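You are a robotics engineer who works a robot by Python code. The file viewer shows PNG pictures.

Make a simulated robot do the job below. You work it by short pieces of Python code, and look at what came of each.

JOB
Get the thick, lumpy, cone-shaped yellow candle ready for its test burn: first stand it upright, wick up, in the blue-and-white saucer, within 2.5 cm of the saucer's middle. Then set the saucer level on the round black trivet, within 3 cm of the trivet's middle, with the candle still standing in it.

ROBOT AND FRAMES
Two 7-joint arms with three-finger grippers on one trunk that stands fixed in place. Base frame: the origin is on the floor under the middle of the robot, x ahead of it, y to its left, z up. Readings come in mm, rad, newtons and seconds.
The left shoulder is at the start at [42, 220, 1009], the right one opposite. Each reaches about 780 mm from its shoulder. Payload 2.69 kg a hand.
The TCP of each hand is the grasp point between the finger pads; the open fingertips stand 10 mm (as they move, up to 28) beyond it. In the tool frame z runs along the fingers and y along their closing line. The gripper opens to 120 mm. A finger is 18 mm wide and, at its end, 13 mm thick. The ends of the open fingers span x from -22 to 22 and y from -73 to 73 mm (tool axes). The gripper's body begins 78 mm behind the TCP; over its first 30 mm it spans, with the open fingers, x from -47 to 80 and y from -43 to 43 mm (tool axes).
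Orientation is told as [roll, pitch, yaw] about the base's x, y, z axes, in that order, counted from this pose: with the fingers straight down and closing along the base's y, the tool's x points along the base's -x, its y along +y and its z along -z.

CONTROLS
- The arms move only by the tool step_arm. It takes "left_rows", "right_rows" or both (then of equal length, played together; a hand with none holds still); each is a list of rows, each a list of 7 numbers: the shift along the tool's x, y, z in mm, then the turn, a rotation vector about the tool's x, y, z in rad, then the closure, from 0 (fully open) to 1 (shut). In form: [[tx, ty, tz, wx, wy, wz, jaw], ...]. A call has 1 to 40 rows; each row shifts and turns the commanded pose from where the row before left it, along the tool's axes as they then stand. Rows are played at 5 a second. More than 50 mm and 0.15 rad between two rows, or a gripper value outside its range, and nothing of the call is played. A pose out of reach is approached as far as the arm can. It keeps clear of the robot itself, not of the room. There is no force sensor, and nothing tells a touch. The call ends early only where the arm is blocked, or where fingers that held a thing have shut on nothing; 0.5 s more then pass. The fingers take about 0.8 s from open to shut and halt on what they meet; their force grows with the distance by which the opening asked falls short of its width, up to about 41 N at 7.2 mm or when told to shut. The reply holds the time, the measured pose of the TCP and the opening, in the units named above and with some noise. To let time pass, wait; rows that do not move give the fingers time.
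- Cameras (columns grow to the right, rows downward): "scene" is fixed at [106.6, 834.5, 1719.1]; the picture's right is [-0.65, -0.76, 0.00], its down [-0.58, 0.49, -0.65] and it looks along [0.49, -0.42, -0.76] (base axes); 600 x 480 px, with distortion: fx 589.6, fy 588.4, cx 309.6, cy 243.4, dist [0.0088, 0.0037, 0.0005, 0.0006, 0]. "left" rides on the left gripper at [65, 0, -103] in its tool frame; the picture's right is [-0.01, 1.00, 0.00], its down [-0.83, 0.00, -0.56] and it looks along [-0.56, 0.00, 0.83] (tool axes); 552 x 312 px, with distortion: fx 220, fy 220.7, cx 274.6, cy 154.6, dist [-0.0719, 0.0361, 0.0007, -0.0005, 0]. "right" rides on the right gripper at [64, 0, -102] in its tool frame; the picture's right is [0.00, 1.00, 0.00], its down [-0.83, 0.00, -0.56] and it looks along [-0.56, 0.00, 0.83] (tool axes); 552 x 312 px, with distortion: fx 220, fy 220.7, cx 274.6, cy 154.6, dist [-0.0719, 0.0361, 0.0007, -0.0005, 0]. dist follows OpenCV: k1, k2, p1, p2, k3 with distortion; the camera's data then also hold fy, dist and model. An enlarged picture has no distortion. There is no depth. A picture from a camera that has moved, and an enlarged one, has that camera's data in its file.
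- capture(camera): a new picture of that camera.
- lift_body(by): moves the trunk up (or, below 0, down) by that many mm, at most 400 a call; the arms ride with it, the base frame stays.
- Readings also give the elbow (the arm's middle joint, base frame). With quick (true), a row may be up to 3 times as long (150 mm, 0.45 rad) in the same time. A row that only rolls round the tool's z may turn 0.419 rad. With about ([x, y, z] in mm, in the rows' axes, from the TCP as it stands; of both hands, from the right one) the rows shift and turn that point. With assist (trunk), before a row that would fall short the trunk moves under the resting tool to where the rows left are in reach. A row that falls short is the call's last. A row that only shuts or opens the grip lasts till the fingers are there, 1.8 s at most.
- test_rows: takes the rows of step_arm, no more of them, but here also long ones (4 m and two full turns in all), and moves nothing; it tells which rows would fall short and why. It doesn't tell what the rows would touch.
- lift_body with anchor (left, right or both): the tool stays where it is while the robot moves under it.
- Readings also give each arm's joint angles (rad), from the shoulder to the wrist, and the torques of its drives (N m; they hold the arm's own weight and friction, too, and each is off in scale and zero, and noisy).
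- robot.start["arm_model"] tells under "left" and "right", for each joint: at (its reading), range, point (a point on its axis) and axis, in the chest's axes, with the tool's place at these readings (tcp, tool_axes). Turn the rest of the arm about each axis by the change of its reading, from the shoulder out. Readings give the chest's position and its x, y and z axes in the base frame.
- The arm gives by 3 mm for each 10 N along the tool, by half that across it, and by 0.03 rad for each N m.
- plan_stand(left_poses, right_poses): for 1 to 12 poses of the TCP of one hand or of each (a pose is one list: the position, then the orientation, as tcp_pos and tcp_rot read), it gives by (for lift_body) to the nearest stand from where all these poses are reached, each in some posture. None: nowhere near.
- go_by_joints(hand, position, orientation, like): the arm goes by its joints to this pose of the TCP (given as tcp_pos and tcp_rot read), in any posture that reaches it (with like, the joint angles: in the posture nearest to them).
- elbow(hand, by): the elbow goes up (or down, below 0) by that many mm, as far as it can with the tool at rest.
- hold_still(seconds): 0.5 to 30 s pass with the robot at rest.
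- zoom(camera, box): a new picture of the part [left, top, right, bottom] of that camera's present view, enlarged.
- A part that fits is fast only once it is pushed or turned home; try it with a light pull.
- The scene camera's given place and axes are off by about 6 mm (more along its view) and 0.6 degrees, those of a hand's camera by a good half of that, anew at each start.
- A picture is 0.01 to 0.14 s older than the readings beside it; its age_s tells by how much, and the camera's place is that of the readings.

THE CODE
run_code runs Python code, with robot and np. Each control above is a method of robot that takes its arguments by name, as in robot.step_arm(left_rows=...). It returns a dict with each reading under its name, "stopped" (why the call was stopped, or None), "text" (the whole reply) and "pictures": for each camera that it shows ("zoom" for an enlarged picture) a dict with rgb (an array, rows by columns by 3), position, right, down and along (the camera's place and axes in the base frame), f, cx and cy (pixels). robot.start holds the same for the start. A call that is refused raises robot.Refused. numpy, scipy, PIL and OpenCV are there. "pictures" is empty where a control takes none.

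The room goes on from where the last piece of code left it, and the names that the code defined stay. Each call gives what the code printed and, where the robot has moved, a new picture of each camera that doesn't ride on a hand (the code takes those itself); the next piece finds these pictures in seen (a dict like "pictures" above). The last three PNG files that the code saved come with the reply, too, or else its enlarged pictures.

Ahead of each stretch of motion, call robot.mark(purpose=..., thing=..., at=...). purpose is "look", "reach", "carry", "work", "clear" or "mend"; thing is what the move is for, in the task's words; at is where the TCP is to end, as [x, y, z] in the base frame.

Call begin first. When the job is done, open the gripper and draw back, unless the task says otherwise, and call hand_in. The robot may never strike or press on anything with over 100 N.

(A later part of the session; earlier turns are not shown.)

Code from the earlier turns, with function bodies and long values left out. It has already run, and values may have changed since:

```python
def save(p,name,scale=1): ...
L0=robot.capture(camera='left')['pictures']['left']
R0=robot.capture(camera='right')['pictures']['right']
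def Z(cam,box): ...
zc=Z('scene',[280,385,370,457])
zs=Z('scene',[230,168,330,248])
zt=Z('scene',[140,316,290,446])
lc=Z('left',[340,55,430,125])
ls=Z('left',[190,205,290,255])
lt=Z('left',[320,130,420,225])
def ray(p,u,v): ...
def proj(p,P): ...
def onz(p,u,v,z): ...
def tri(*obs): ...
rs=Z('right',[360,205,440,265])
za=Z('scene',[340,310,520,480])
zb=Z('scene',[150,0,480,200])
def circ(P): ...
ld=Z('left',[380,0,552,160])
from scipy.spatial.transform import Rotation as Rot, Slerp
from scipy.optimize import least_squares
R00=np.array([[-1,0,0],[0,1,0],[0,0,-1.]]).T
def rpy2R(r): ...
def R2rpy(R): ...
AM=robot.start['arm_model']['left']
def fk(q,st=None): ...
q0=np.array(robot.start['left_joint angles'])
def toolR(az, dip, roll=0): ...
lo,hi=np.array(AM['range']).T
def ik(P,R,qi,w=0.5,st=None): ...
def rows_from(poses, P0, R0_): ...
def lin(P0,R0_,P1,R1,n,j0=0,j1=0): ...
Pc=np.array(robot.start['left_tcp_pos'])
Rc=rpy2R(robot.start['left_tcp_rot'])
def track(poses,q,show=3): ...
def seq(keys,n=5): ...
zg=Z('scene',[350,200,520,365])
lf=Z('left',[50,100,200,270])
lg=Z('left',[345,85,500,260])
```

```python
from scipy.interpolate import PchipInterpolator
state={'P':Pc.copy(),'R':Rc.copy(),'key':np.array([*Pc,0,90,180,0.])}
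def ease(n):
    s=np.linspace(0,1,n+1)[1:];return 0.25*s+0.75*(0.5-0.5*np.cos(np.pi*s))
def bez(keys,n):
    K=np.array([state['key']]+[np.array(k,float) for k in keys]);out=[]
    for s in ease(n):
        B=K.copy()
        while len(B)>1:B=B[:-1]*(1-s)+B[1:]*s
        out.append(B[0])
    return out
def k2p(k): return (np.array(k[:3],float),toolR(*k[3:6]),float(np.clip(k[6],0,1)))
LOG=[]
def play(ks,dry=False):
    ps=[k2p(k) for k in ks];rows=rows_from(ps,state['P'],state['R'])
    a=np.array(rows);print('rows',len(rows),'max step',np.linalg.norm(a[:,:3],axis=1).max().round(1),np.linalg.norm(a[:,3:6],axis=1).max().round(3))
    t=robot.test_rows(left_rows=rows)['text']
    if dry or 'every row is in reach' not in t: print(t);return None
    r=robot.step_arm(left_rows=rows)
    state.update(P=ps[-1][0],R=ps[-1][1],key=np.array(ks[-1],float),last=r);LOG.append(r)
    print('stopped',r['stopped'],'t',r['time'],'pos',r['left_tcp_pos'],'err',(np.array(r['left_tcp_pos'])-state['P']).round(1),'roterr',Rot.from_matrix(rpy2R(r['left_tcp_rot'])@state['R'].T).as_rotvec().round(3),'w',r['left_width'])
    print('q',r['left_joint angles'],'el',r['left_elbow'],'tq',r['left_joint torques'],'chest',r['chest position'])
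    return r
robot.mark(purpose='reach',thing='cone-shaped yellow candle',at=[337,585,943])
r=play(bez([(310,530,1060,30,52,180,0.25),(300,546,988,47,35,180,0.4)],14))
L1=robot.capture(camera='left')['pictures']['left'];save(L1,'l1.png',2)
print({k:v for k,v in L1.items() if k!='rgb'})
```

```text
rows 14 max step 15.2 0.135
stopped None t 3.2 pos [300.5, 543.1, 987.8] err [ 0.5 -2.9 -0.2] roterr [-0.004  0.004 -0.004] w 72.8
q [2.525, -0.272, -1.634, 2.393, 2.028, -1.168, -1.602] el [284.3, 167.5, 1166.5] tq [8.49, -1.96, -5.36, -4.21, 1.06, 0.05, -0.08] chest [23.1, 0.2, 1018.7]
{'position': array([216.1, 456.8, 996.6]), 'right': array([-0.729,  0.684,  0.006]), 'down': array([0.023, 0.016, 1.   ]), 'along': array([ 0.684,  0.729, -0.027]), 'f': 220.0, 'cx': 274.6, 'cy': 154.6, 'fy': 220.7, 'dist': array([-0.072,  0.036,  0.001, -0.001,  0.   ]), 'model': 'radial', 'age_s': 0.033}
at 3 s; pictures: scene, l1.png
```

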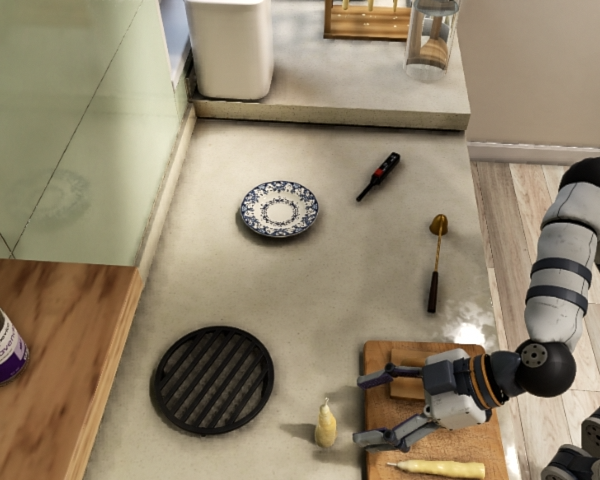

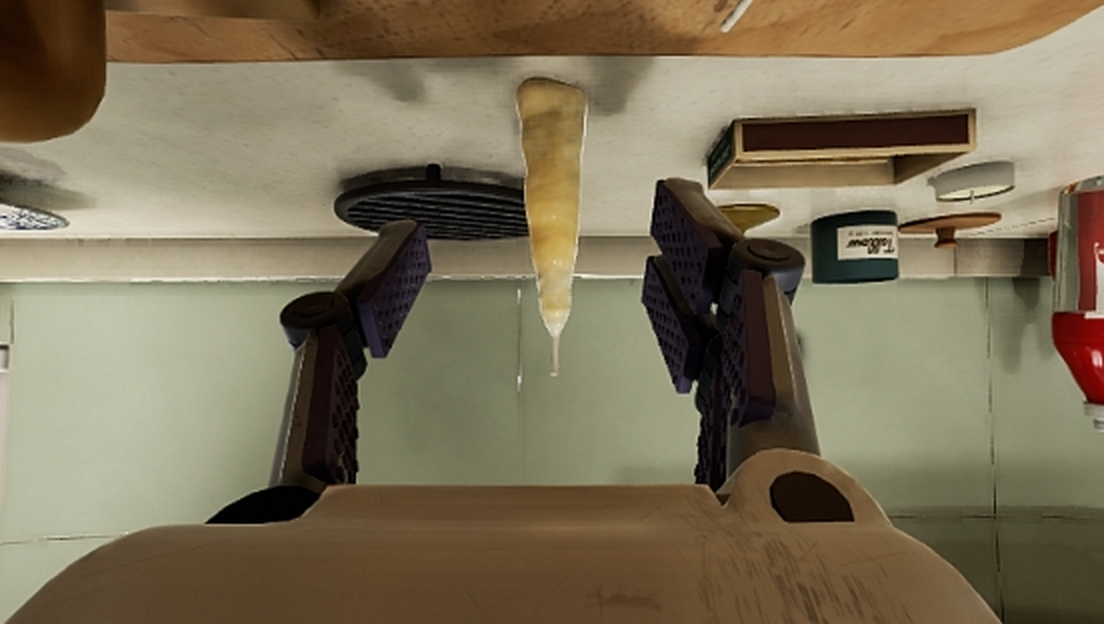

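```python
l1c=Z('left',[200,30,350,195]);save(l1c,'l1c.png',2)
l1t=Z('left',[160,70,300,130]);save(l1t,'l1t.png',2)
l1s=Z('left',[0,75,70,125]);save(l1s,'l1s.png',2)
l1b=Z('left',[240,30,312,110]);l1w=Z('left',[240,115,312,195])
for p in (l1c,l1t,l1s): print(p['rgb'].shape,{k:v for k,v in p.items() if k!='rgb'})
```

```text
(315, 552, 3) {'position': array([216.1, 456.8, 996.6]), 'right': array([-0.729,  0.684,  0.006]), 'down': array([0.023, 0.016, 1.   ]), 'along': array([ 0.684,  0.729, -0.027]), 'f': 411.0, 'cx': 274.9, 'cy': 238.5, 'age_s': 0.033}
(315, 552, 3) {'position': array([216.1, 456.8, 996.6]), 'right': array([-0.729,  0.684,  0.006]), 'down': array([0.023, 0.016, 1.   ]), 'along': array([ 0.684,  0.729, -0.027]), 'f': 847.8, 'cx': 452.7, 'cy': 371.3, 'age_s': 0.033}
(315, 552, 3) {'position': array([216.1, 456.8, 996.6]), 'right': array([-0.729,  0.684,  0.006]), 'down': array([0.023, 0.016, 1.   ]), 'along': array([ 0.684,  0.729, -0.027]), 'f': 1328.2, 'cx': 1736.5, 'cy': 497.7, 'age_s': 0.033}
at 3 s; pictures: l1c.png, l1t.png, l1s.png
```

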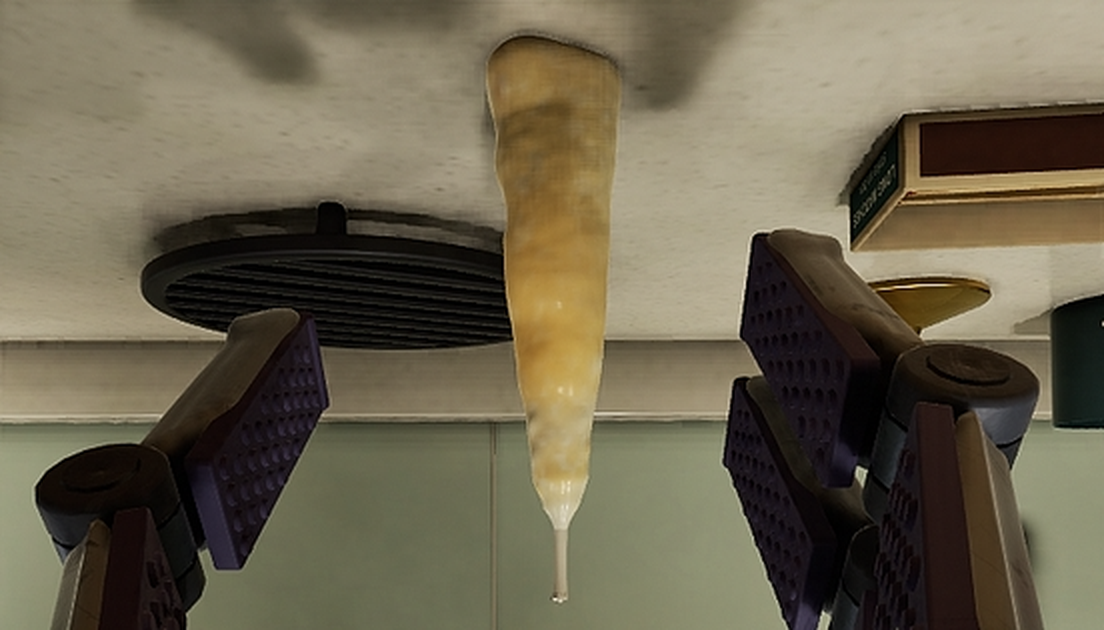

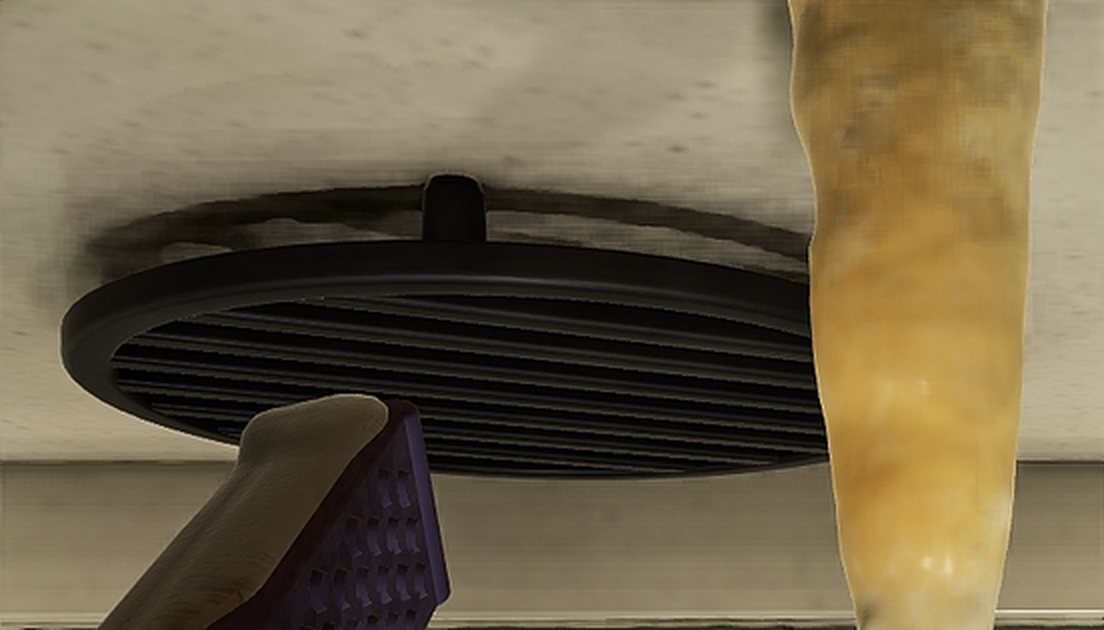

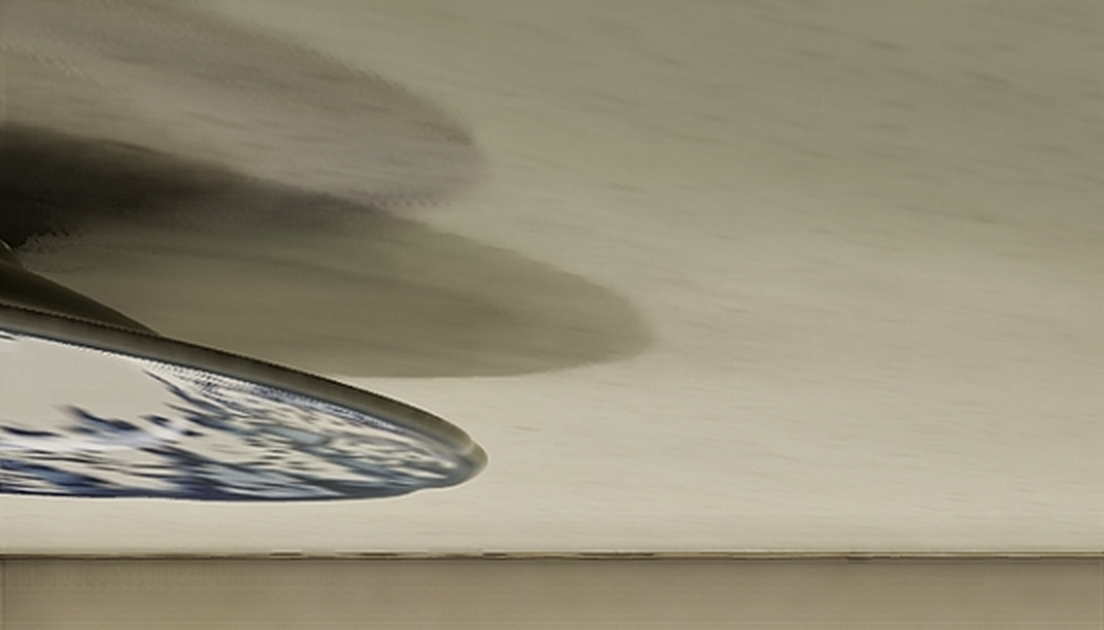

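```python
print('wick tip',tri((l1c,280,299.5),(lc,409,247)),tri((l1c,280,299.5),(zc,314,94)))
print('wick base',tri((l1c,280.5,264),(lc,374,226)),tri((l1c,280.5,264),(zc,299,135)))
print('base corner',tri((l1c,260,18),(lc,150,83)))
print('trivet foot',tri((l1t,226,88),(lt,234,44)),tri((l1t,226,88),(zt,254,446)))
print('matchbox corner',tri((l1c,452,57),(L0,437,35)))
print('thin wick',tri((L1,362,15),(za,180,433)))
# outline in the vertical plane through the candle
def onplane(p,u,v,P,n):
    o,d=ray(p,u,v);return o+d*((np.array(P)-o)@n)/(d@n)
a=np.radians(47);fw=np.array([np.cos(a),np.sin(a),0]);lf_=np.array([-np.sin(a),np.cos(a),0])
C0=np.array([341,593,0.])
for q in [(487,72),(497,135),(496,170),(507,215),(504,250),(509,300),(516,360),(522,400),(530,450),(535,485)]:
    X=onplane(l1c,q[0]/2,q[1]/2,C0,fw);print('R',round((X-C0)@lf_,1),X[2].round(1))
for q in [(621,75),(618,135),(616,170),(611,215),(610,250),(608,300),(604,360),(598,400),(591,450),(587,485)]:
    X=onplane(l1c,q[0]/2,q[1]/2,C0,fw);print('L',round((X-C0)@lf_,1),X[2].round(1))
# pad corners in tool frame
r=state['last'];Pm=np.array(r['left_tcp_pos']);Rm=rpy2R(r['left_tcp_rot'])
for q,y in [((316,322),-36.4),((329,405),-36.4),((211,460),-36.4),((240,569),-36.4),((752,238),36.4),((741,330),36.4),((734,380),36.4),((724,462),36.4),((852,365),36.4),((826,487),36.4)]:
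    X=onplane(l1c,q[0]/2,q[1]/2,Pm+Rm[:,1]*y,Rm[:,1]);print(q,(Rm.T@(X-Pm)).round(1))
```

```text
wick tip (array([ 338.9,  591.8, 1018.7]), [0.7, 0.7]) (array([ 347.4,  598.2, 1020.5]), [1.3, 1.3])
wick base (array([ 340.,  593., 1003.]), [0.4, 0.4]) (array([ 348.8,  600.3, 1003.9]), [1.2, 1.2])
base corner (array([331.3, 571.8, 903.5]), [0.2, 0.2])
trivet foot (array([444.4, 597.6, 901.6]), [0.7, 0.7]) (array([518. , 690.3, 845.5]), [42.4, 42.4])
matchbox corner (array([287. , 664.6, 902.3]), [2.6, 2.6])
thin wick (array([258. , 565.4, 923.1]), [1.7, 1.7])
R -15.9 899.1
R -13.7 913.6
R -14.0 921.7
R -11.5 932.0
R -12.2 940.0
R -11.1 951.4
R -9.6 965.1
R -8.3 974.1
R -6.6 985.4
R -5.5 993.3
L 14.6 900.0
L 13.8 913.8
L 13.3 921.9
L 12.1 932.2
L 11.8 940.2
L 11.2 951.6
L 10.2 965.2
L 8.8 974.2
L 7.1 985.5
L 6.2 993.4
(316, 322) [  8.  -36.4  25.1]
(329, 405) [ -7.3 -36.4  24.3]
(211, 460) [ 12.  -36.4 -23.9]
(240, 569) [ -4.  -36.4 -24.2]
(752, 238) [19.5 36.4 32.3]
(741, 330) [ 3.4 36.4 31.4]
(734, 380) [-6.5 36.4 31.6]
(724, 462) [-23.9  36.4  30.8]
(852, 365) [ 21.7  36.4 -20.1]
(826, 487) [  5.3  36.4 -20.3]
at 3 s; pictures: none, as the robot has not moved
```

```python
Pm=np.array(robot.start['left_tcp_pos']);Rm=rpy2R(robot.start['left_tcp_rot'])
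print('cam in tool',Rm.T@(L0['position']-Pm),Rm.T@L0['right'],Rm.T@L0['down'],Rm.T@L0['along'])
for p,q,y in [(lf,(637,88),-60),(lf,(664,174),-60),(lg,(460,62),60),(lg,(439,155),60),(lg,(422,205),60),(lg,(405,280),60),(lf,(452,262),-60),(lf,(510,368),-60),(lg,(650,205),60),(lg,(597,328),60)]:
    X=onplane(p,q[0]/2,q[1]/2,Pm+Rm[:,1]*y,Rm[:,1]);print(q,(Rm.T@(X-Pm)).round(1))
acc=[]
for i in range(8):
    c=robot.capture(camera='left');p=c['pictures']['left']
    if i==0: print(c.keys())
    acc.append(np.r_[p['position'],p['right'],p['down'],p['along']])
print(np.mean(acc,0),np.std(acc,0))
```

```text
cam in tool [  64.892    0.817 -104.228] [-0.006  1.     0.004] [-0.832 -0.002 -0.555] [-0.555 -0.006  0.832]
(637, 88) [ 13.  -60.    5.2]
(664, 174) [ -2.4 -60.    5.3]
(460, 62) [19.6 60.  20.2]
(439, 155) [ 3.  60.  18.9]
(422, 205) [-8.1 60.  20.4]
(405, 280) [-24.7  60.   19.3]
(452, 262) [ 14.5 -60.  -39.6]
(510, 368) [ -1.2 -60.  -39.3]
(650, 205) [ 22.4  60.  -31.8]
(597, 328) [  5.4  60.  -32.2]
dict_keys(['stopped', 'text', 'taken', 'pictures'])
[216.1   456.8   996.6    -0.729   0.684   0.006   0.023   0.016   1.
   0.684   0.729  -0.027] [0. 0. 0. 0. 0. 0. 0. 0. 0. 0. 0. 0.]
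at 3 s; pictures: none, as the robot has not moved
```

```python
CAMT=np.array([64.8,0.3,-103.3]) # nominal, tool
def camM(p): 
    M=np.c_[p['right'],p['down'],p['along']];U,_,Vt=np.linalg.svd(M);return U@Vt
def nrm(p,u,v):
    o,d=ray(p,u,v);c=camM(p).T@d;return c[:2]/c[2]
# nominal camera axes in tool
CM=np.c_[[-0.007,1,0.0],[-0.831,-0.004,-0.556],[-0.556,-0.003,0.831]];U,_,Vt=np.linalg.svd(CM);CM=U@Vt
def kind(p):
    if abs(p['position'][2]-1719.1)<1:return 's'
    if p['position'][1]<100:return 'r'
    return 'l'
OBS={
'wicktip':[(l1c,280,299.5),(lc,409,247),(zc,314,94)],
'wickbase':[(l1c,280.5,264),(lc,374,226),(zc,299,135)],
'foot':[(l1t,226,88),(lt,234,44)],
'thinwick':[(L1,362,15),(za,180,433)],
'lighter':[(zb,378,372),(lf,326,230),(rs,88,94)],
'snuffer':[(zg,290,322),(lf,341,16),(R0,442,126)],
'boardc':[(za,119,91),(lg,38,72),(R0,506,138)],
'floatc':[(za,188,243),(L0,296,63)],
'floatc2':[(za,412,130),(L0,180,34),(R0,499,71)],
}
TIPS=[(lf,(637,88),(664,174),(0,-60,9.5)),(lg,(460,62),(439,155),(13,60,9.5)),(lg,(422,205),(405,280),(-13,60,9.5))]
CAL={}
def BA(verbose=True):
    names=list(OBS);X0=[tri(*OBS[n])[0] for n in names]
    views=sorted({tuple(p['position']) for n in names for p,_,_ in OBS[n] if kind(p)=='l'})
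    pre=[(i,kind(p),np.array(p['position']),camM(p),nrm(p,u,v),views.index(tuple(p['position'])) if kind(p)=='l' else -1,max(1.2/p['f'],0.0012)) for i,n in enumerate(names) for p,u,v in OBS[n]]
    nv=len(views);idx={'l':0,'s':6,'r':12}
    def f(x):
        res=[x[0:3]/2.5,x[3:6]/0.004,x[6:9]/np.array([4,4,7]),x[9:12]/0.007,x[12:15]/2.5,x[15:18]/0.004]
        V=x[18:18+6*nv].reshape(nv,6);res+=[(V[:,:3]/0.5).ravel(),(V[:,3:]/0.002).ravel()]
        X=x[18+6*nv:].reshape(-1,3)
        for i,k,o,M,m,vi,s in pre:
            d=x[idx[k]:idx[k]+6]+(V[vi] if vi>=0 else 0)
            c=Rot.from_rotvec(d[3:]).as_matrix().T@(M.T@(X[i]-o)-d[:3]);res.append((c[:2]/c[2]-m)/np.hypot(s,0.4/c[2]))
        for p,a,b,T in TIPS:
            m=(nrm(p,a[0]/2,a[1]/2)+nrm(p,b[0]/2,b[1]/2))/2
            cs=[Rot.from_rotvec(x[3:6]).as_matrix().T@(CM.T@(np.array(T)+[s,0,0]-CAMT)-x[:3]) for s in (8,-8)]
            res.append((np.mean([c[:2]/c[2] for c in cs],0)-m)/0.005)
        return np.concatenate(res)
    s=least_squares(f,np.r_[np.zeros(18+6*nv),np.ravel(X0)],loss='soft_l1',f_scale=2,x_scale='jac')
    x=s.x;CAL.update(l=x[:6],s=x[6:12],r=x[12:18],V={v:x[18+6*i:24+6*i] for i,v in enumerate(views)})
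    X=dict(zip(names,x[18+6*nv:].reshape(-1,3)))
    if verbose:
        print('cost',s.cost,len(s.fun)-len(x));[print(k,CAL[k]) for k in 'lsr'];[print(n,X[n].round(1)) for n in names]
    return X
def cal(p):
    d=CAL[kind(p)]+CAL['V'].get(tuple(p['position']),0);M=camM(p);q=dict(p)
    q['position']=np.array(p['position'])+M@d[:3];M=M@Rot.from_rotvec(d[3:]).as_matrix()
    q['right'],q['down'],q['along']=M.T;return q
X=BA()
print('base corner',tri((cal(l1c),260,18),(cal(lc),150,83)))
for q in [(487,72),(621,75),(504,250),(610,250),(509,300),(608,300),(535,485),(587,485)]:
    Y=onplane(cal(l1c),q[0]/2,q[1]/2,X['wickbase'],fw);print(Y.round(1))
print([onz(cal(zc),*q,905).round() for q in [(238,380),(260,408),(295,417),(340,402),(365,365),(382,322)]])
print([onz(cal(lc),*q,905).round() for q in [(145,100),(155,78),(185,62),(218,52),(160,138)]])
```

```text
cost 10.222117798367279 27
l [ 3.258  3.016 -2.161  0.001  0.003 -0.001]
s [ 2.077  2.464 -2.303 -0.002  0.005 -0.   ]
r [ 2.236 -0.064 -2.583  0.     0.005  0.001]
wicktip [ 339.7  596.7 1022.1]
wickbase [ 341.2  598.4 1005.7]
foot [448.2 604.  900.9]
thinwick [251.6 564.8 926.5]
lighter [644.7 238.8 910.6]
snuffer [382.8 320.8 906.2]
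boardc [407.9 450.6 912.1]
floatc [317.4 490.5 923.6]
floatc2 [283.8 351.3 923.9]
base corner (array([333.7, 578.6, 901.1]), [0.0, 0.0])
[353.3 587.1 898.4]
[330.2 608.7 899.4]
[350.5 589.7 940.8]
[332.3 606.7 941. ]
[349.6 590.5 952.6]
[332.7 606.3 952.7]
[345.4 594.5 995.9]
[336.5 602.8 996. ]
[array([342., 612., 905.]), array([335., 613., 905.]), array([328., 608., 905.]), array([324., 599., 905.]), array([327., 590., 905.]), array([331., 581., 905.])]
[array([338., 577., 905.]), array([331., 578., 905.]), array([327., 587., 905.]), array([324., 596., 905.]), array([350., 584., 905.])]
at 3 s; pictures: none, as the robot has not moved
```

```python
G=np.array([341.4,598.2,948])-3*toolR(47,35,184)[:,2]
robot.mark(purpose='reach',thing='cone-shaped yellow candle',at=[float(v) for v in G])
ks=bez([(318,573,962,47,35,183,0.45),(*G,47,35,184,0.55)],8)
ks+=[np.array([*G,47,35,184,j]) for j in (0.64,0.72,0.78,0.835)]
r=play(ks)
L2=robot.capture(camera='left')['pictures']['left'];save(L2,'l2.png',2)
z2=Z('scene',[280,370,420,480]);save(z2,'z2.png')
print({k:v for k,v in L2.items() if k!='rgb'})
```

```text
rows 12 max step 13.3 0.013
stopped None t 6.7 pos [340.4, 594.7, 948.9] err [ 0.7 -1.7 -0.8] roterr [-0.008  0.002 -0.001] w 23.1
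q [2.407, -0.115, -1.506, 2.187, 2.203, -1.112, -1.641] el [306.0, 216.3, 1137.6] tq [10.11, -3.23, -6.21, -3.01, 1.08, -0.03, -0.09] chest [23.1, 0.2, 1018.7]
{'position': array([253.6, 510.3, 958.8]), 'right': array([-0.701,  0.711,  0.056]), 'down': array([ 0.06 , -0.02 ,  0.998]), 'along': array([ 0.711,  0.703, -0.029]), 'f': 220.0, 'cx': 274.6, 'cy': 154.6, 'fy': 220.7, 'dist': array([-0.072,  0.036,  0.001, -0.001,  0.   ]), 'model': 'radial', 'age_s': 0.054}
at 7 s; pictures: scene, l2.png, z2.png
```

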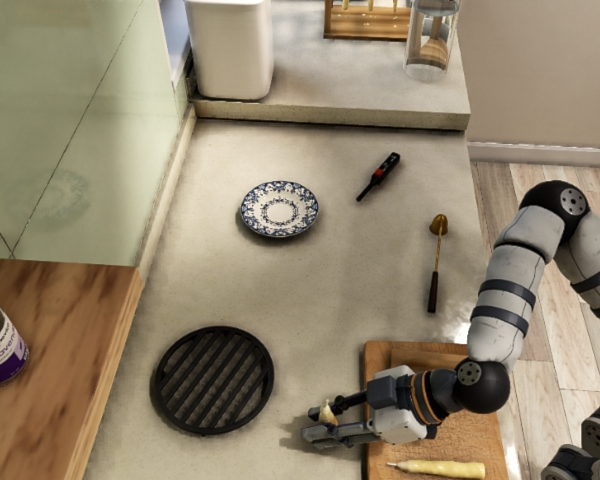

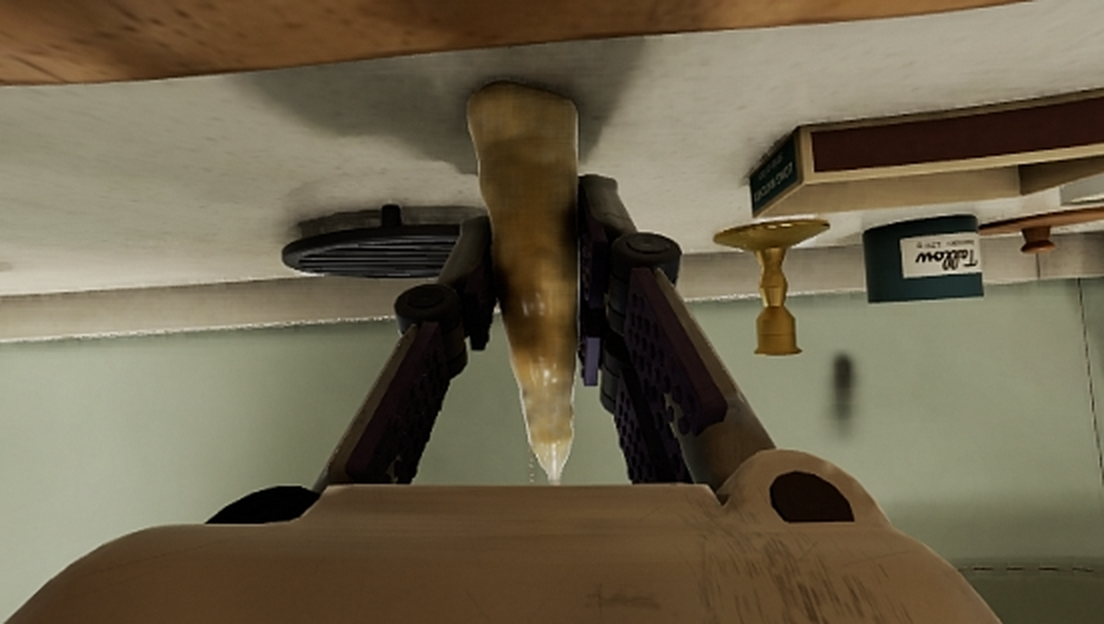

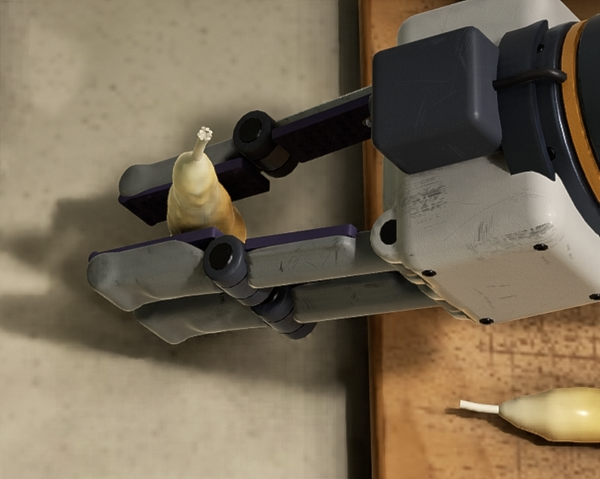

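```python
print('wick now',proj(cal(z2),X['wicktip']),'seen 205,134')
l2t=Z('left',[130,90,250,150]);save(l2t,'l2t.png',2)
l2c=Z('left',[200,30,330,245]);save(l2c,'l2c.png',2)
l2m=Z('left',[345,45,552,185]);save(l2m,'l2m.png',2)
RIM=[(65,240),(100,160),(180,101),(300,76),(420,101),(500,163),(531,240),(500,325),(420,383),(300,412),(180,392),(100,330)]
print('saucer',circ([onz(cal(zs),*q,918) for q in RIM]))
for z in (904,907,910):print('ring',z,circ([onz(cal(zs),*q,z) for q in [(205,265),(300,197),(393,262),(300,333)]]))
TRV=[(78,250),(120,130),(200,66),(320,37),(420,62),(490,125),(518,220),(490,315),(400,398),(260,432),(150,392),(95,320)]
print('trivet',circ([onz(cal(zt),*q,918) for q in TRV]))
print('handle top',onplane(cal(L1),15,70,[325,450,0],lf_))
```

```text
wick now [[202.33  129.747]] seen 205,134
saucer (array([722.1, 369.1]), np.float64(73.2), array([ 0.2,  0.1,  0.6,  0.4, -0.6, -1. ,  0.5,  0.7, -0.2,  0.2,  0.4,
       -1.3]))
ring 904 (array([723.5, 368.1]), np.float64(29.9), array([ 0., -0.,  0., -0.]))
ring 907 (array([721.2, 369.9]), np.float64(29.8), array([ 0., -0.,  0., -0.]))
ring 910 (array([718.9, 371.6]), np.float64(29.7), array([ 0., -0.,  0., -0.]))
trivet (array([512.9, 663.5]), np.float64(88.4), array([ 0.2,  1.4,  0.4, -0.4, -1. , -0.6,  0.6,  1. , -0.2,  0.2, -0.4,
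       -1.2]))
handle top [325.055 450.059 968.496]
at 7 s; pictures: l2t.png, l2c.png, l2m.png
```

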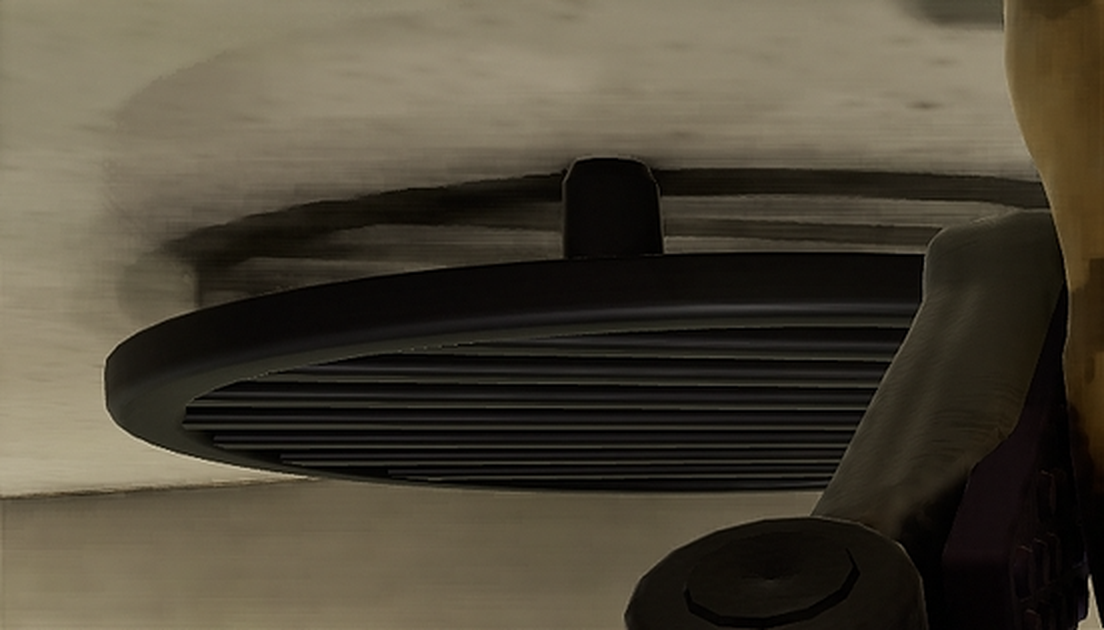

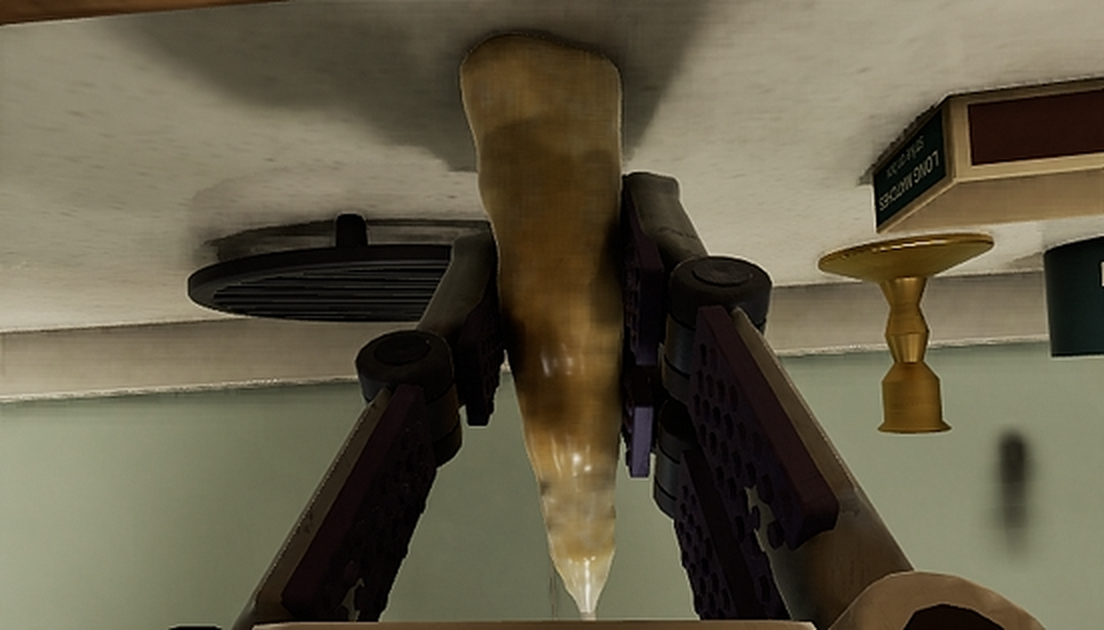

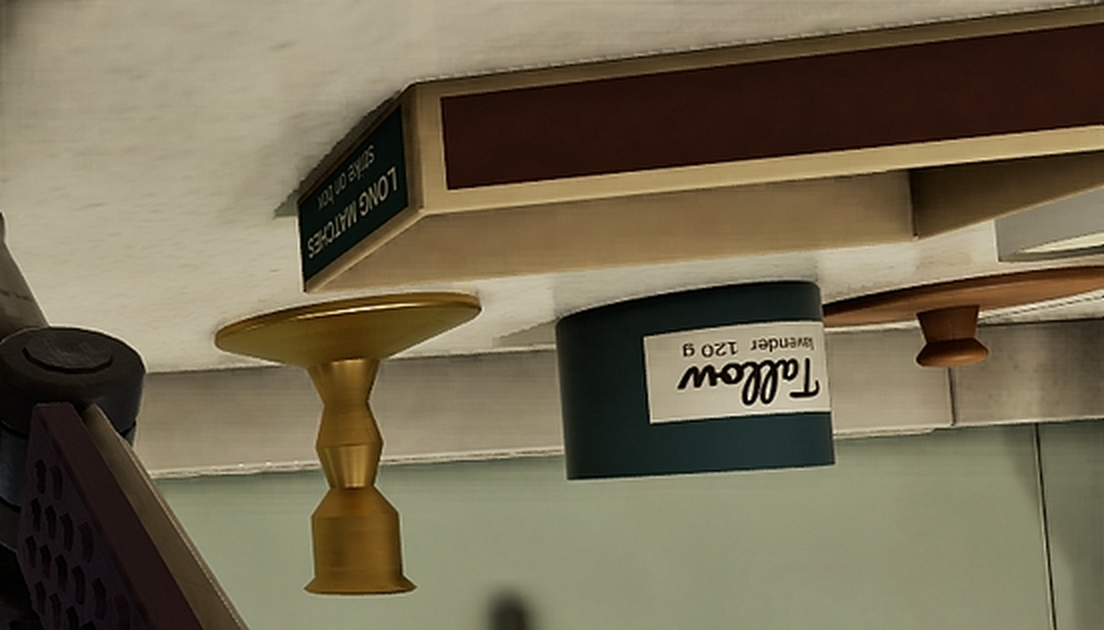

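```python
robot.mark(purpose='carry',thing='cone-shaped yellow candle',at=[719,369,957])
J=0.835
ks=bez([(338,598,1050,46,35,184,J),(440,560,1060,25,35,184,J),(560,440,995,5,35,184,J),(622,405,978,-3,35,184,J)],20)
for k in ks[::2]:
    P,R,_=k2p(k);print(P.round(),(P+R@np.array([78,0,-122])).round())
r=play(ks)
L3=robot.capture(camera='left')['pictures']['left'];save(L3,'l3.png',2)
l3s=Z('left',[150,70,330,140]);save(l3s,'l3s.png',2)
print({k:v for k,v in L3.items() if k!='rgb'})
```

```text
[340. 596. 956.] [237. 495. 963.]
[343. 595. 978.] [238. 495. 984.]
[ 355.  590. 1003.] [ 246.  495. 1009.]
[ 382.  575. 1023.] [ 265.  491. 1029.]
[ 425.  549. 1031.] [ 296.  483. 1037.]
[ 476.  513. 1025.] [ 338.  469. 1031.]
[ 527.  474. 1011.] [ 385.  451. 1017.]
[570. 441. 996.] [ 426.  435. 1002.]
[601. 419. 985.] [456. 424. 991.]
[618. 408. 979.] [473. 419. 985.]
rows 20 max step 33.5 0.082
stopped None t 11.3 pos [622.2, 404.8, 977.8] err [ 0.2 -0.2 -0.2] roterr [-0.007  0.001  0.001] w 23.1
q [2.367, -0.236, -1.309, 1.463, 2.107, -1.216, -1.506] el [310.8, 180.5, 1120.7] tq [15.65, -1.89, -6.25, -3.12, 1.27, 0.27, -0.11] chest [23.2, 0.2, 1018.4]
{'position': array([501.3, 415.3, 983.6]), 'right': array([0.093, 0.994, 0.055]), 'down': array([ 0.016, -0.056,  0.998]), 'along': array([ 0.996, -0.092, -0.021]), 'f': 220.0, 'cx': 274.6, 'cy': 154.6, 'fy': 220.7, 'dist': array([-0.072,  0.036,  0.001, -0.001,  0.   ]), 'model': 'radial', 'age_s': 0.035}
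at 11 s; pictures: scene, l3.png, l3s.png
```

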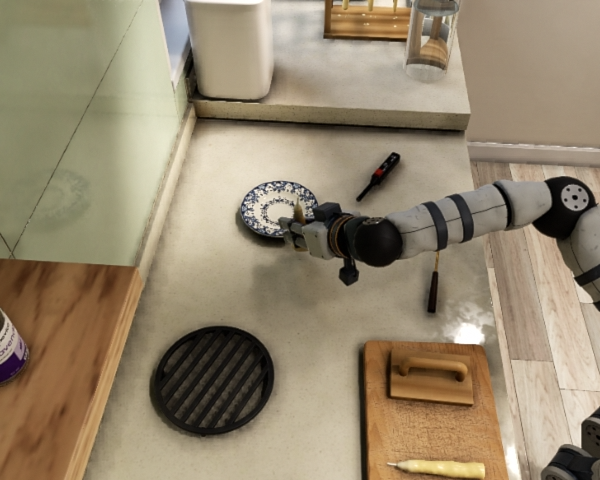

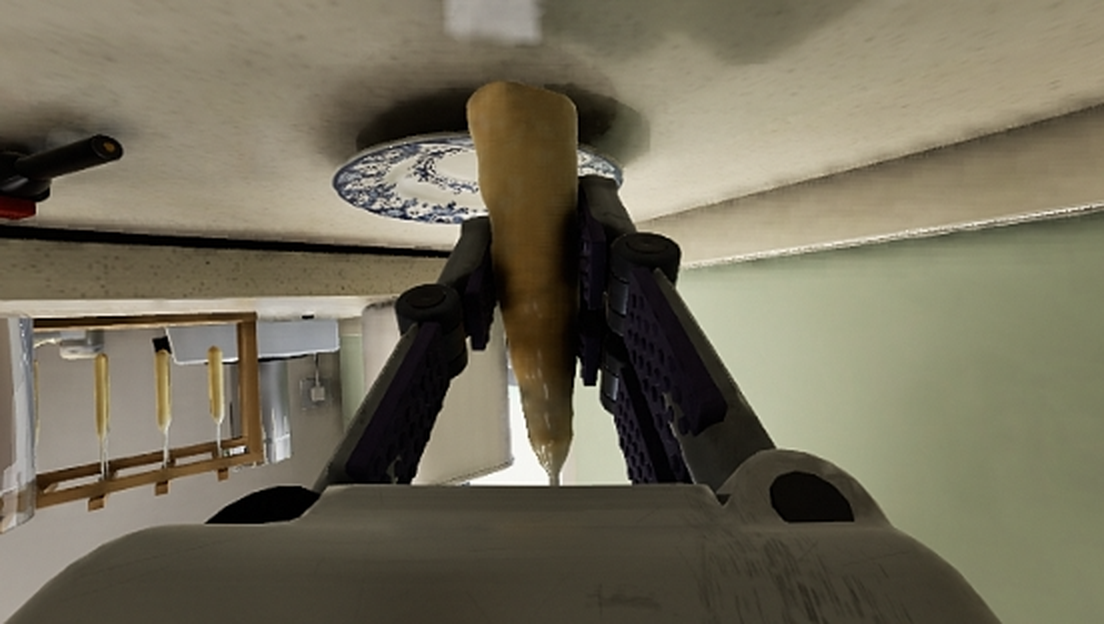

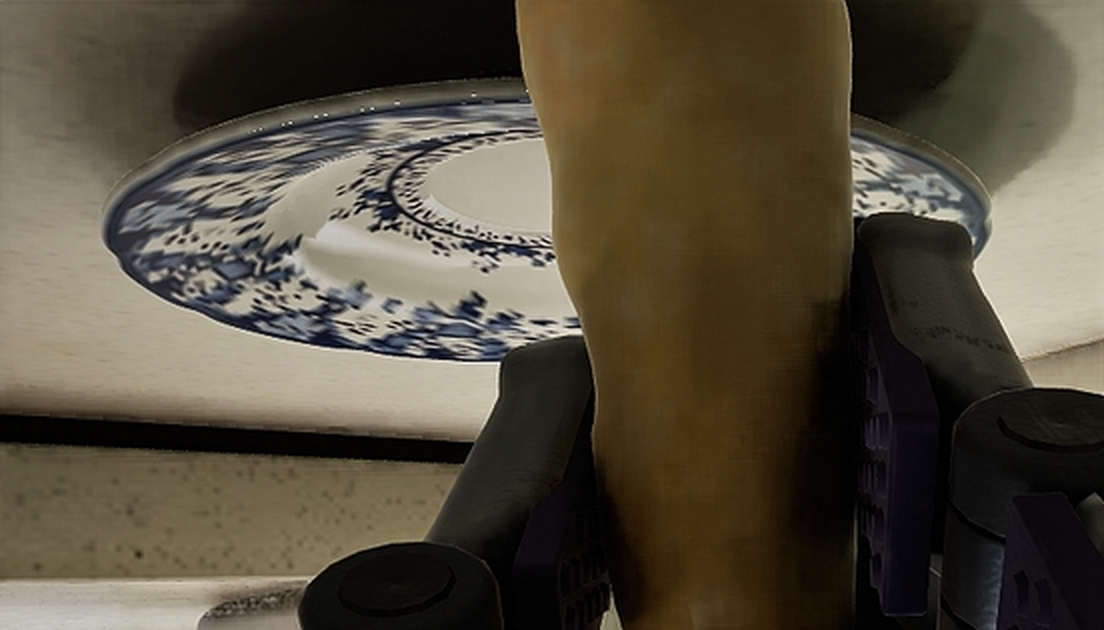

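```python
l3a=Z('left',[160,55,252,120]);save(l3a,'l3a.png',2)
l3l=Z('left',[0,55,90,115]);save(l3l,'l3l.png',2)
g=(255*(l3a['rgb']/255.)**0.45).astype(np.uint8);save({'rgb':g[::-1,::-1]},'l3g.png',2)
```

```text
at 11 s; pictures: l3a.png, l3l.png, l3g.png
```

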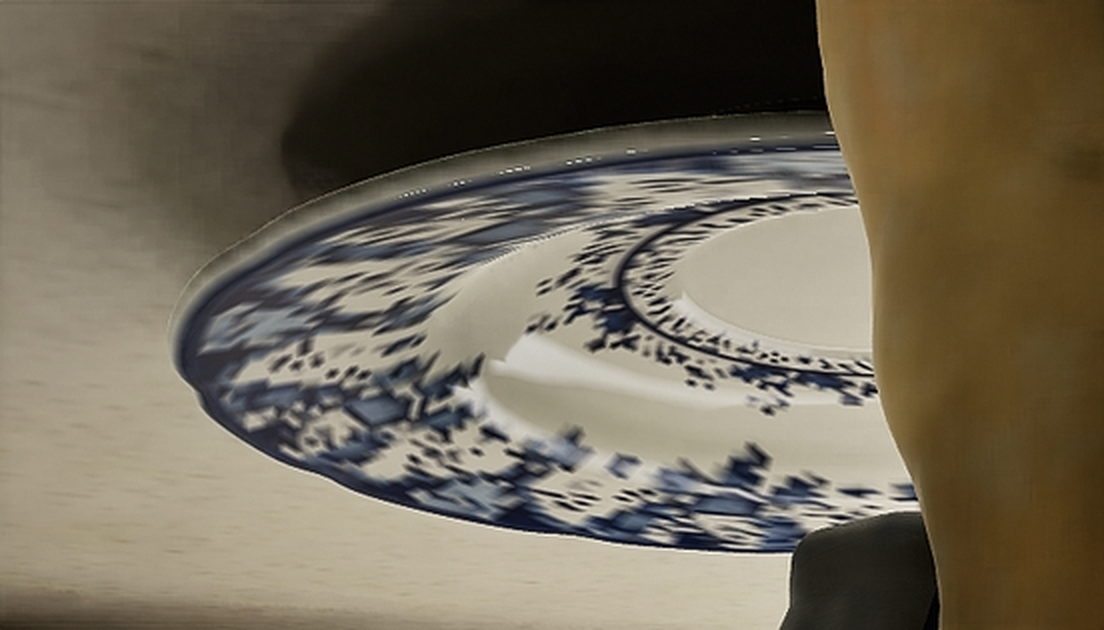

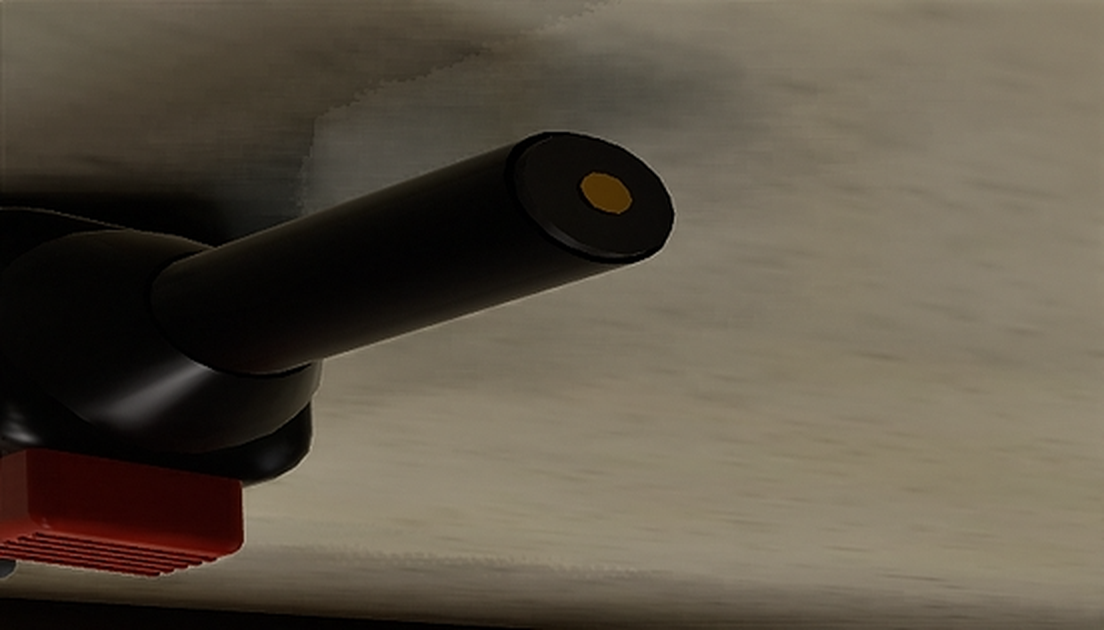

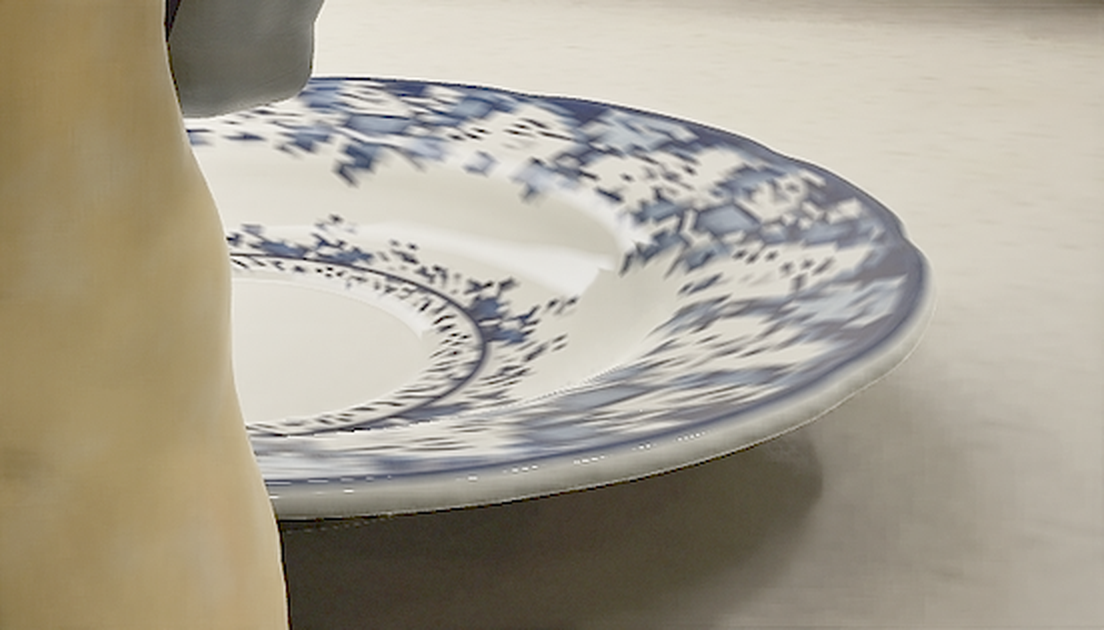

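```python
def H(p,L,s=2): return [(p,u/s,v/s) for u,v in L]
OBS['lighter'].append((l3l,300,97))
OBS['foot'].append((l2t,304,79))
OBS['mbox']=[(l1c,452,57),(l2m,207,42)]
OBS['mboxtop']=[(l1c,450,99),(l2m,211,106),(ld,324,69)]
OBS['mboxtop2']=[(l1c,426,125),(l2m,153,146),(ld,384,128)]
CIR={ # name:(group,z0,r0,obs)
'rim':('S',920,72,H(zs,[(72,235),(104,160),(180,102),(300,77),(420,102),(497,165),(527,240),(495,322),(418,378),(300,406),(182,386),(104,325)],1)
   +H(l3a,[(830,148),(700,150),(560,166),(420,198),(300,240),(220,290),(181,345),(215,422),(300,468),(420,513),(560,538),(700,551),(790,553)])
   +H(l3s,[(870,128),(930,160),(975,205)])+H(l1s,[(0,330),(200,372),(350,412),(0,495),(200,500),(380,496)])
   +H(ls,[(76,222),(120,181),(170,162),(230,154),(300,164),(360,190),(400,220)],1)),
'ring':('S',908,30,H(zs,[(205,265),(300,197),(393,262),(300,333)],1)+H(l3a,[(618,285),(640,245),(700,213),(780,197),(650,322),(740,358),(860,376)])),
'flat':('S',907,24,H(l3a,[(676,275),(720,235),(790,212),(850,206),(720,320),(800,343),(860,349)])),
'shoulder':('S',915,50,H(l3a,[(840,192),(750,200),(650,214),(560,235),(480,265),(468,390),(510,435),(600,468)])),
'rimlow':('S',917,73,H(l3a,[(820,112),(700,116),(560,134),(420,165),(300,205),(220,252),(178,300)])),
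'trivin':('T',920,78,H(zt,[(100,250),(135,153),(200,93),(320,54),(415,79),(470,125),(497,200),(470,300),(400,376),(260,411),(160,375),(112,315)],1)
   +H(l1t,[(110,362),(200,317),(330,298),(480,294),(650,305),(790,328),(160,408)])+H(l2t,[(184,415),(260,378),(400,351),(600,331),(800,326),(900,328),(260,460)])),
}
GR={'S':(722,369),'T':(513,663)}
def BA(verbose=True):
    names=list(OBS);X0=[tri(*OBS[n])[0] for n in names];cn=list(CIR);gn=list(GR)
    allp=[o[0] for n in names for o in OBS[n]]+[o[0] for n in cn for o in CIR[n][3]]
    cams={tuple(p['position']):p for p in allp};ck=list(cams);views=[k for k in ck if kind(cams[k])=='l']
    nv=len(views);idx={'l':0,'s':6,'r':12};Ms=np.array([camM(cams[k]) for k in ck]);Os=np.array(ck)
    sg=lambda p:max(1.2/p['f'],0.0012)
    pre=[(i,ck.index(tuple(p['position'])),*nrm(p,u,v),sg(p)) for i,n in enumerate(names) for p,u,v in OBS[n]];A=np.array(pre);ai,ac=A[:,0].astype(int),A[:,1].astype(int)
    pre=[(i,ck.index(tuple(p['position'])),*nrm(p,u,v),sg(p),gn.index(CIR[n][0])) for i,n in enumerate(cn) for p,u,v in CIR[n][3]];B=np.array(pre);bi,bc,bg=B[:,0].astype(int),B[:,1].astype(int),B[:,5].astype(int)
    tp=[((nrm(p,a[0]/2,a[1]/2)+nrm(p,b[0]/2,b[1]/2))/2,np.array(T)) for p,a,b,T in TIPS]
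    n1=18+6*nv;n2=n1+3*len(names);n3=n2+2*len(cn)
    def f(x):
        res=[x[0:3]/2.5,x[3:6]/0.004,x[6:9]/np.array([4,4,7]),x[9:12]/0.007,x[12:15]/2.5,x[15:18]/0.004]
        V=x[18:n1].reshape(nv,6);res+=[(V[:,:3]/0.5).ravel(),(V[:,3:]/0.002).ravel()]
        D=np.array([x[idx[kind(cams[k])]:][:6]+(V[views.index(k)] if k in views else 0) for k in ck])
        O=Os+np.einsum('nij,nj->ni',Ms,D[:,:3]);M=Ms@Rot.from_rotvec(D[:,3:]).as_matrix()
        X=x[n1:n2].reshape(-1,3);c=np.einsum('nji,nj->ni',M[ac],X[ai]-O[ac])
        res.append(((c[:,:2]/c[:,2:]-A[:,2:4])/np.hypot(A[:,4:5],0.4/c[:,2:])).ravel())
        C=x[n2:n3].reshape(-1,2)[bi];Gc=x[n3:].reshape(-1,2)[bg]
        def e(du,dv):
            d=np.einsum('nij,nj->ni',M[bc],np.c_[B[:,2]+du,B[:,3]+dv,np.ones(len(B))]);t=(C[:,0]-O[bc,2])/d[:,2]
            return np.linalg.norm(O[bc,:2]+d[:,:2]*t[:,None]-Gc,axis=1)-C[:,1]
        e0=e(0,0);gr=np.hypot(e(1e-5,0)-e0,e(0,1e-5)-e0)/1e-5
        res.append(e0/np.hypot(gr*B[:,4],0.6))
        Rl=Rot.from_rotvec(x[3:6]).as_matrix()
        for m,T in tp:
            cs=[Rl.T@(CM.T@(T+[s,0,0]-CAMT)-x[:3]) for s in (8,-8)]
            res.append((np.mean([c[:2]/c[2] for c in cs],0)-m)/0.005)
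        return np.concatenate(res)
    s=least_squares(f,np.r_[np.zeros(n1),np.ravel(X0),np.ravel([CIR[n][1:3] for n in cn]),np.ravel([GR[g] for g in gn])],loss='soft_l1',f_scale=2,x_scale='jac')
    x=s.x;sd=np.sqrt(np.diag(np.linalg.inv(s.jac.T@s.jac)))
    CAL.update(l=x[:6],s=x[6:12],r=x[12:18],V={v:x[18+6*i:24+6*i] for i,v in enumerate(views)})
    X=dict(zip(names,x[n1:n2].reshape(-1,3)));X.update(zip(cn,x[n2:n3].reshape(-1,2)));X.update(zip(gn,x[n3:].reshape(-1,2)))
    S=dict(zip(names,sd[n1:n2].reshape(-1,3)));S.update(zip(cn,sd[n2:n3].reshape(-1,2)));S.update(zip(gn,sd[n3:].reshape(-1,2)))
    if verbose:
        print('cost',s.cost,len(s.fun)-len(x));[print(k,CAL[k]) for k in 'lsr'];[print(n,X[n].round(1),S[n].round(1)) for n in X]
    return X
X=BA()
print(CAL['V'])
print('base corner',tri((cal(l1c),260,18),(cal(lc),150,83)))
```

```text
cost 43.95328878218689 122
l [ 3.102  2.947 -2.903 -0.     0.002  0.003]
s [ 1.7    2.665 -2.821 -0.001  0.006  0.002]
r [ 1.607  0.2   -3.306 -0.     0.005  0.001]
wicktip [ 340.4  597.  1022.8] [0.8 0.9 0.8]
wickbase [ 341.9  598.7 1006.3] [0.8 0.9 0.8]
foot [450.4 605.3 900. ] [1.5 1.1 1. ]
thinwick [251.8 565.  926.4] [0.9 1.4 1.2]
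lighter [645.9 238.2 910.8] [1.6 1.7 1.2]
snuffer [383.  320.5 906.2] [1.3 1.6 2.6]
boardc [408.4 450.5 912.4] [1.4 1.4 2.6]
floatc [317.7 490.8 924.4] [1.4 1.5 4. ]
floatc2 [284.  351.3 923.8] [1.1 1.6 2.5]
mbox [288.3 672.9 901. ] [2.3 8.  3.3]
mboxtop [285.1 658.5 924.9] [0.8 1.8 1.1]
mboxtop2 [320.6 715.7 920.2] [1.  2.1 1.1]
rim [919.8  71.8] [1.  0.5]
ring [906.3  29.6] [1.  0.4]
flat [905.3  23.2] [1.  0.4]
shoulder [915.3  50.8] [1.  0.6]
rimlow [917.7  72.8] [1.  0.9]
trivin [917.8  80.1] [0.8 0.5]
S [722.3 368. ] [1.9 1. ]
T [513.1 663.1] [1.5 1.1]
{(np.float64(216.1), np.float64(456.8), np.float64(996.6)): array([-0.27 , -0.097,  0.002, -0.001, -0.002, -0.001]), (np.float64(259.6), np.float64(459.6), np.float64(1210.3)): array([ 0.064,  0.316, -0.046, -0.002,  0.001, -0.   ]), (np.float64(253.6), np.float64(510.3), np.float64(958.8)): array([ 0.046, -0.136, -0.15 ,  0.002,  0.   ,  0.001]), (np.float64(501.3), np.float64(415.3), np.float64(983.6)): array([ 0.098, -0.07 , -0.177,  0.001,  0.   ,  0.001])}
base corner (array([334.8, 579.5, 900.4]), [0.1, 0.1])
at 11 s; pictures: none, as the robot has not moved
```

```python
robot.mark(purpose='carry',thing='cone-shaped yellow candle',at=[722,368,954])
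ks=bez([(690,380,986,-4,35,184,J),(722,368,984,-5,35,184,J),(722,368,966,-5,35,184,J),(722,368,953.8,-5,35,184,J)],12)
for k in ks: print(k[:3].round(1))
r=play(ks)
L4=robot.capture(camera='left')['pictures']['left'];save(L4,'l4.png',2)
l4c=Z('left',[195,10,330,100]);save({'rgb':l4c['rgb']},'l4c.png',2)
z4=Z('scene',[220,150,350,254]);save(z4,'z4.png')
print({k:v for k,v in L4.items() if k!='rgb'})
```

```text
[630.9 401.7 979. ]
[645.2 396.5 980.4]
[662.6 390.1 981.6]
[680.3 383.5 981.9]
[695.9 377.7 980.7]
[707.8 373.3 977.7]
[715.5 370.4 973.3]
[719.6 368.9 968. ]
[721.4 368.2 962.8]
[721.9 368.  958.5]
[722.  368.  955.5]
[722.  368.  953.8]
rows 12 max step 18.9 0.006
stopped None t 14.1 pos [722.2, 366.3, 956.0] err [ 0.2 -1.7  2.2] roterr [-0.001 -0.    -0.004] w 23.1
q [2.208, -0.091, -1.299, 0.869, 2.039, -0.974, -1.175] el [323.2, 221.8, 1076.7] tq [17.21, -1.42, -4.18, -2.34, 0.74, 0.39, -0.09] chest [23.0, 0.1, 1018.4]
{'position': array([601.1, 383.8, 961.9]), 'right': array([0.133, 0.989, 0.061]), 'down': array([ 0.013, -0.063,  0.998]), 'along': array([ 0.991, -0.132, -0.021]), 'f': 220.0, 'cx': 274.6, 'cy': 154.6, 'fy': 220.7, 'dist': array([-0.072,  0.036,  0.001, -0.001,  0.   ]), 'model': 'radial', 'age_s': 0.044}
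at 14 s; pictures: scene, l4.png, l4c.png, z4.png
```

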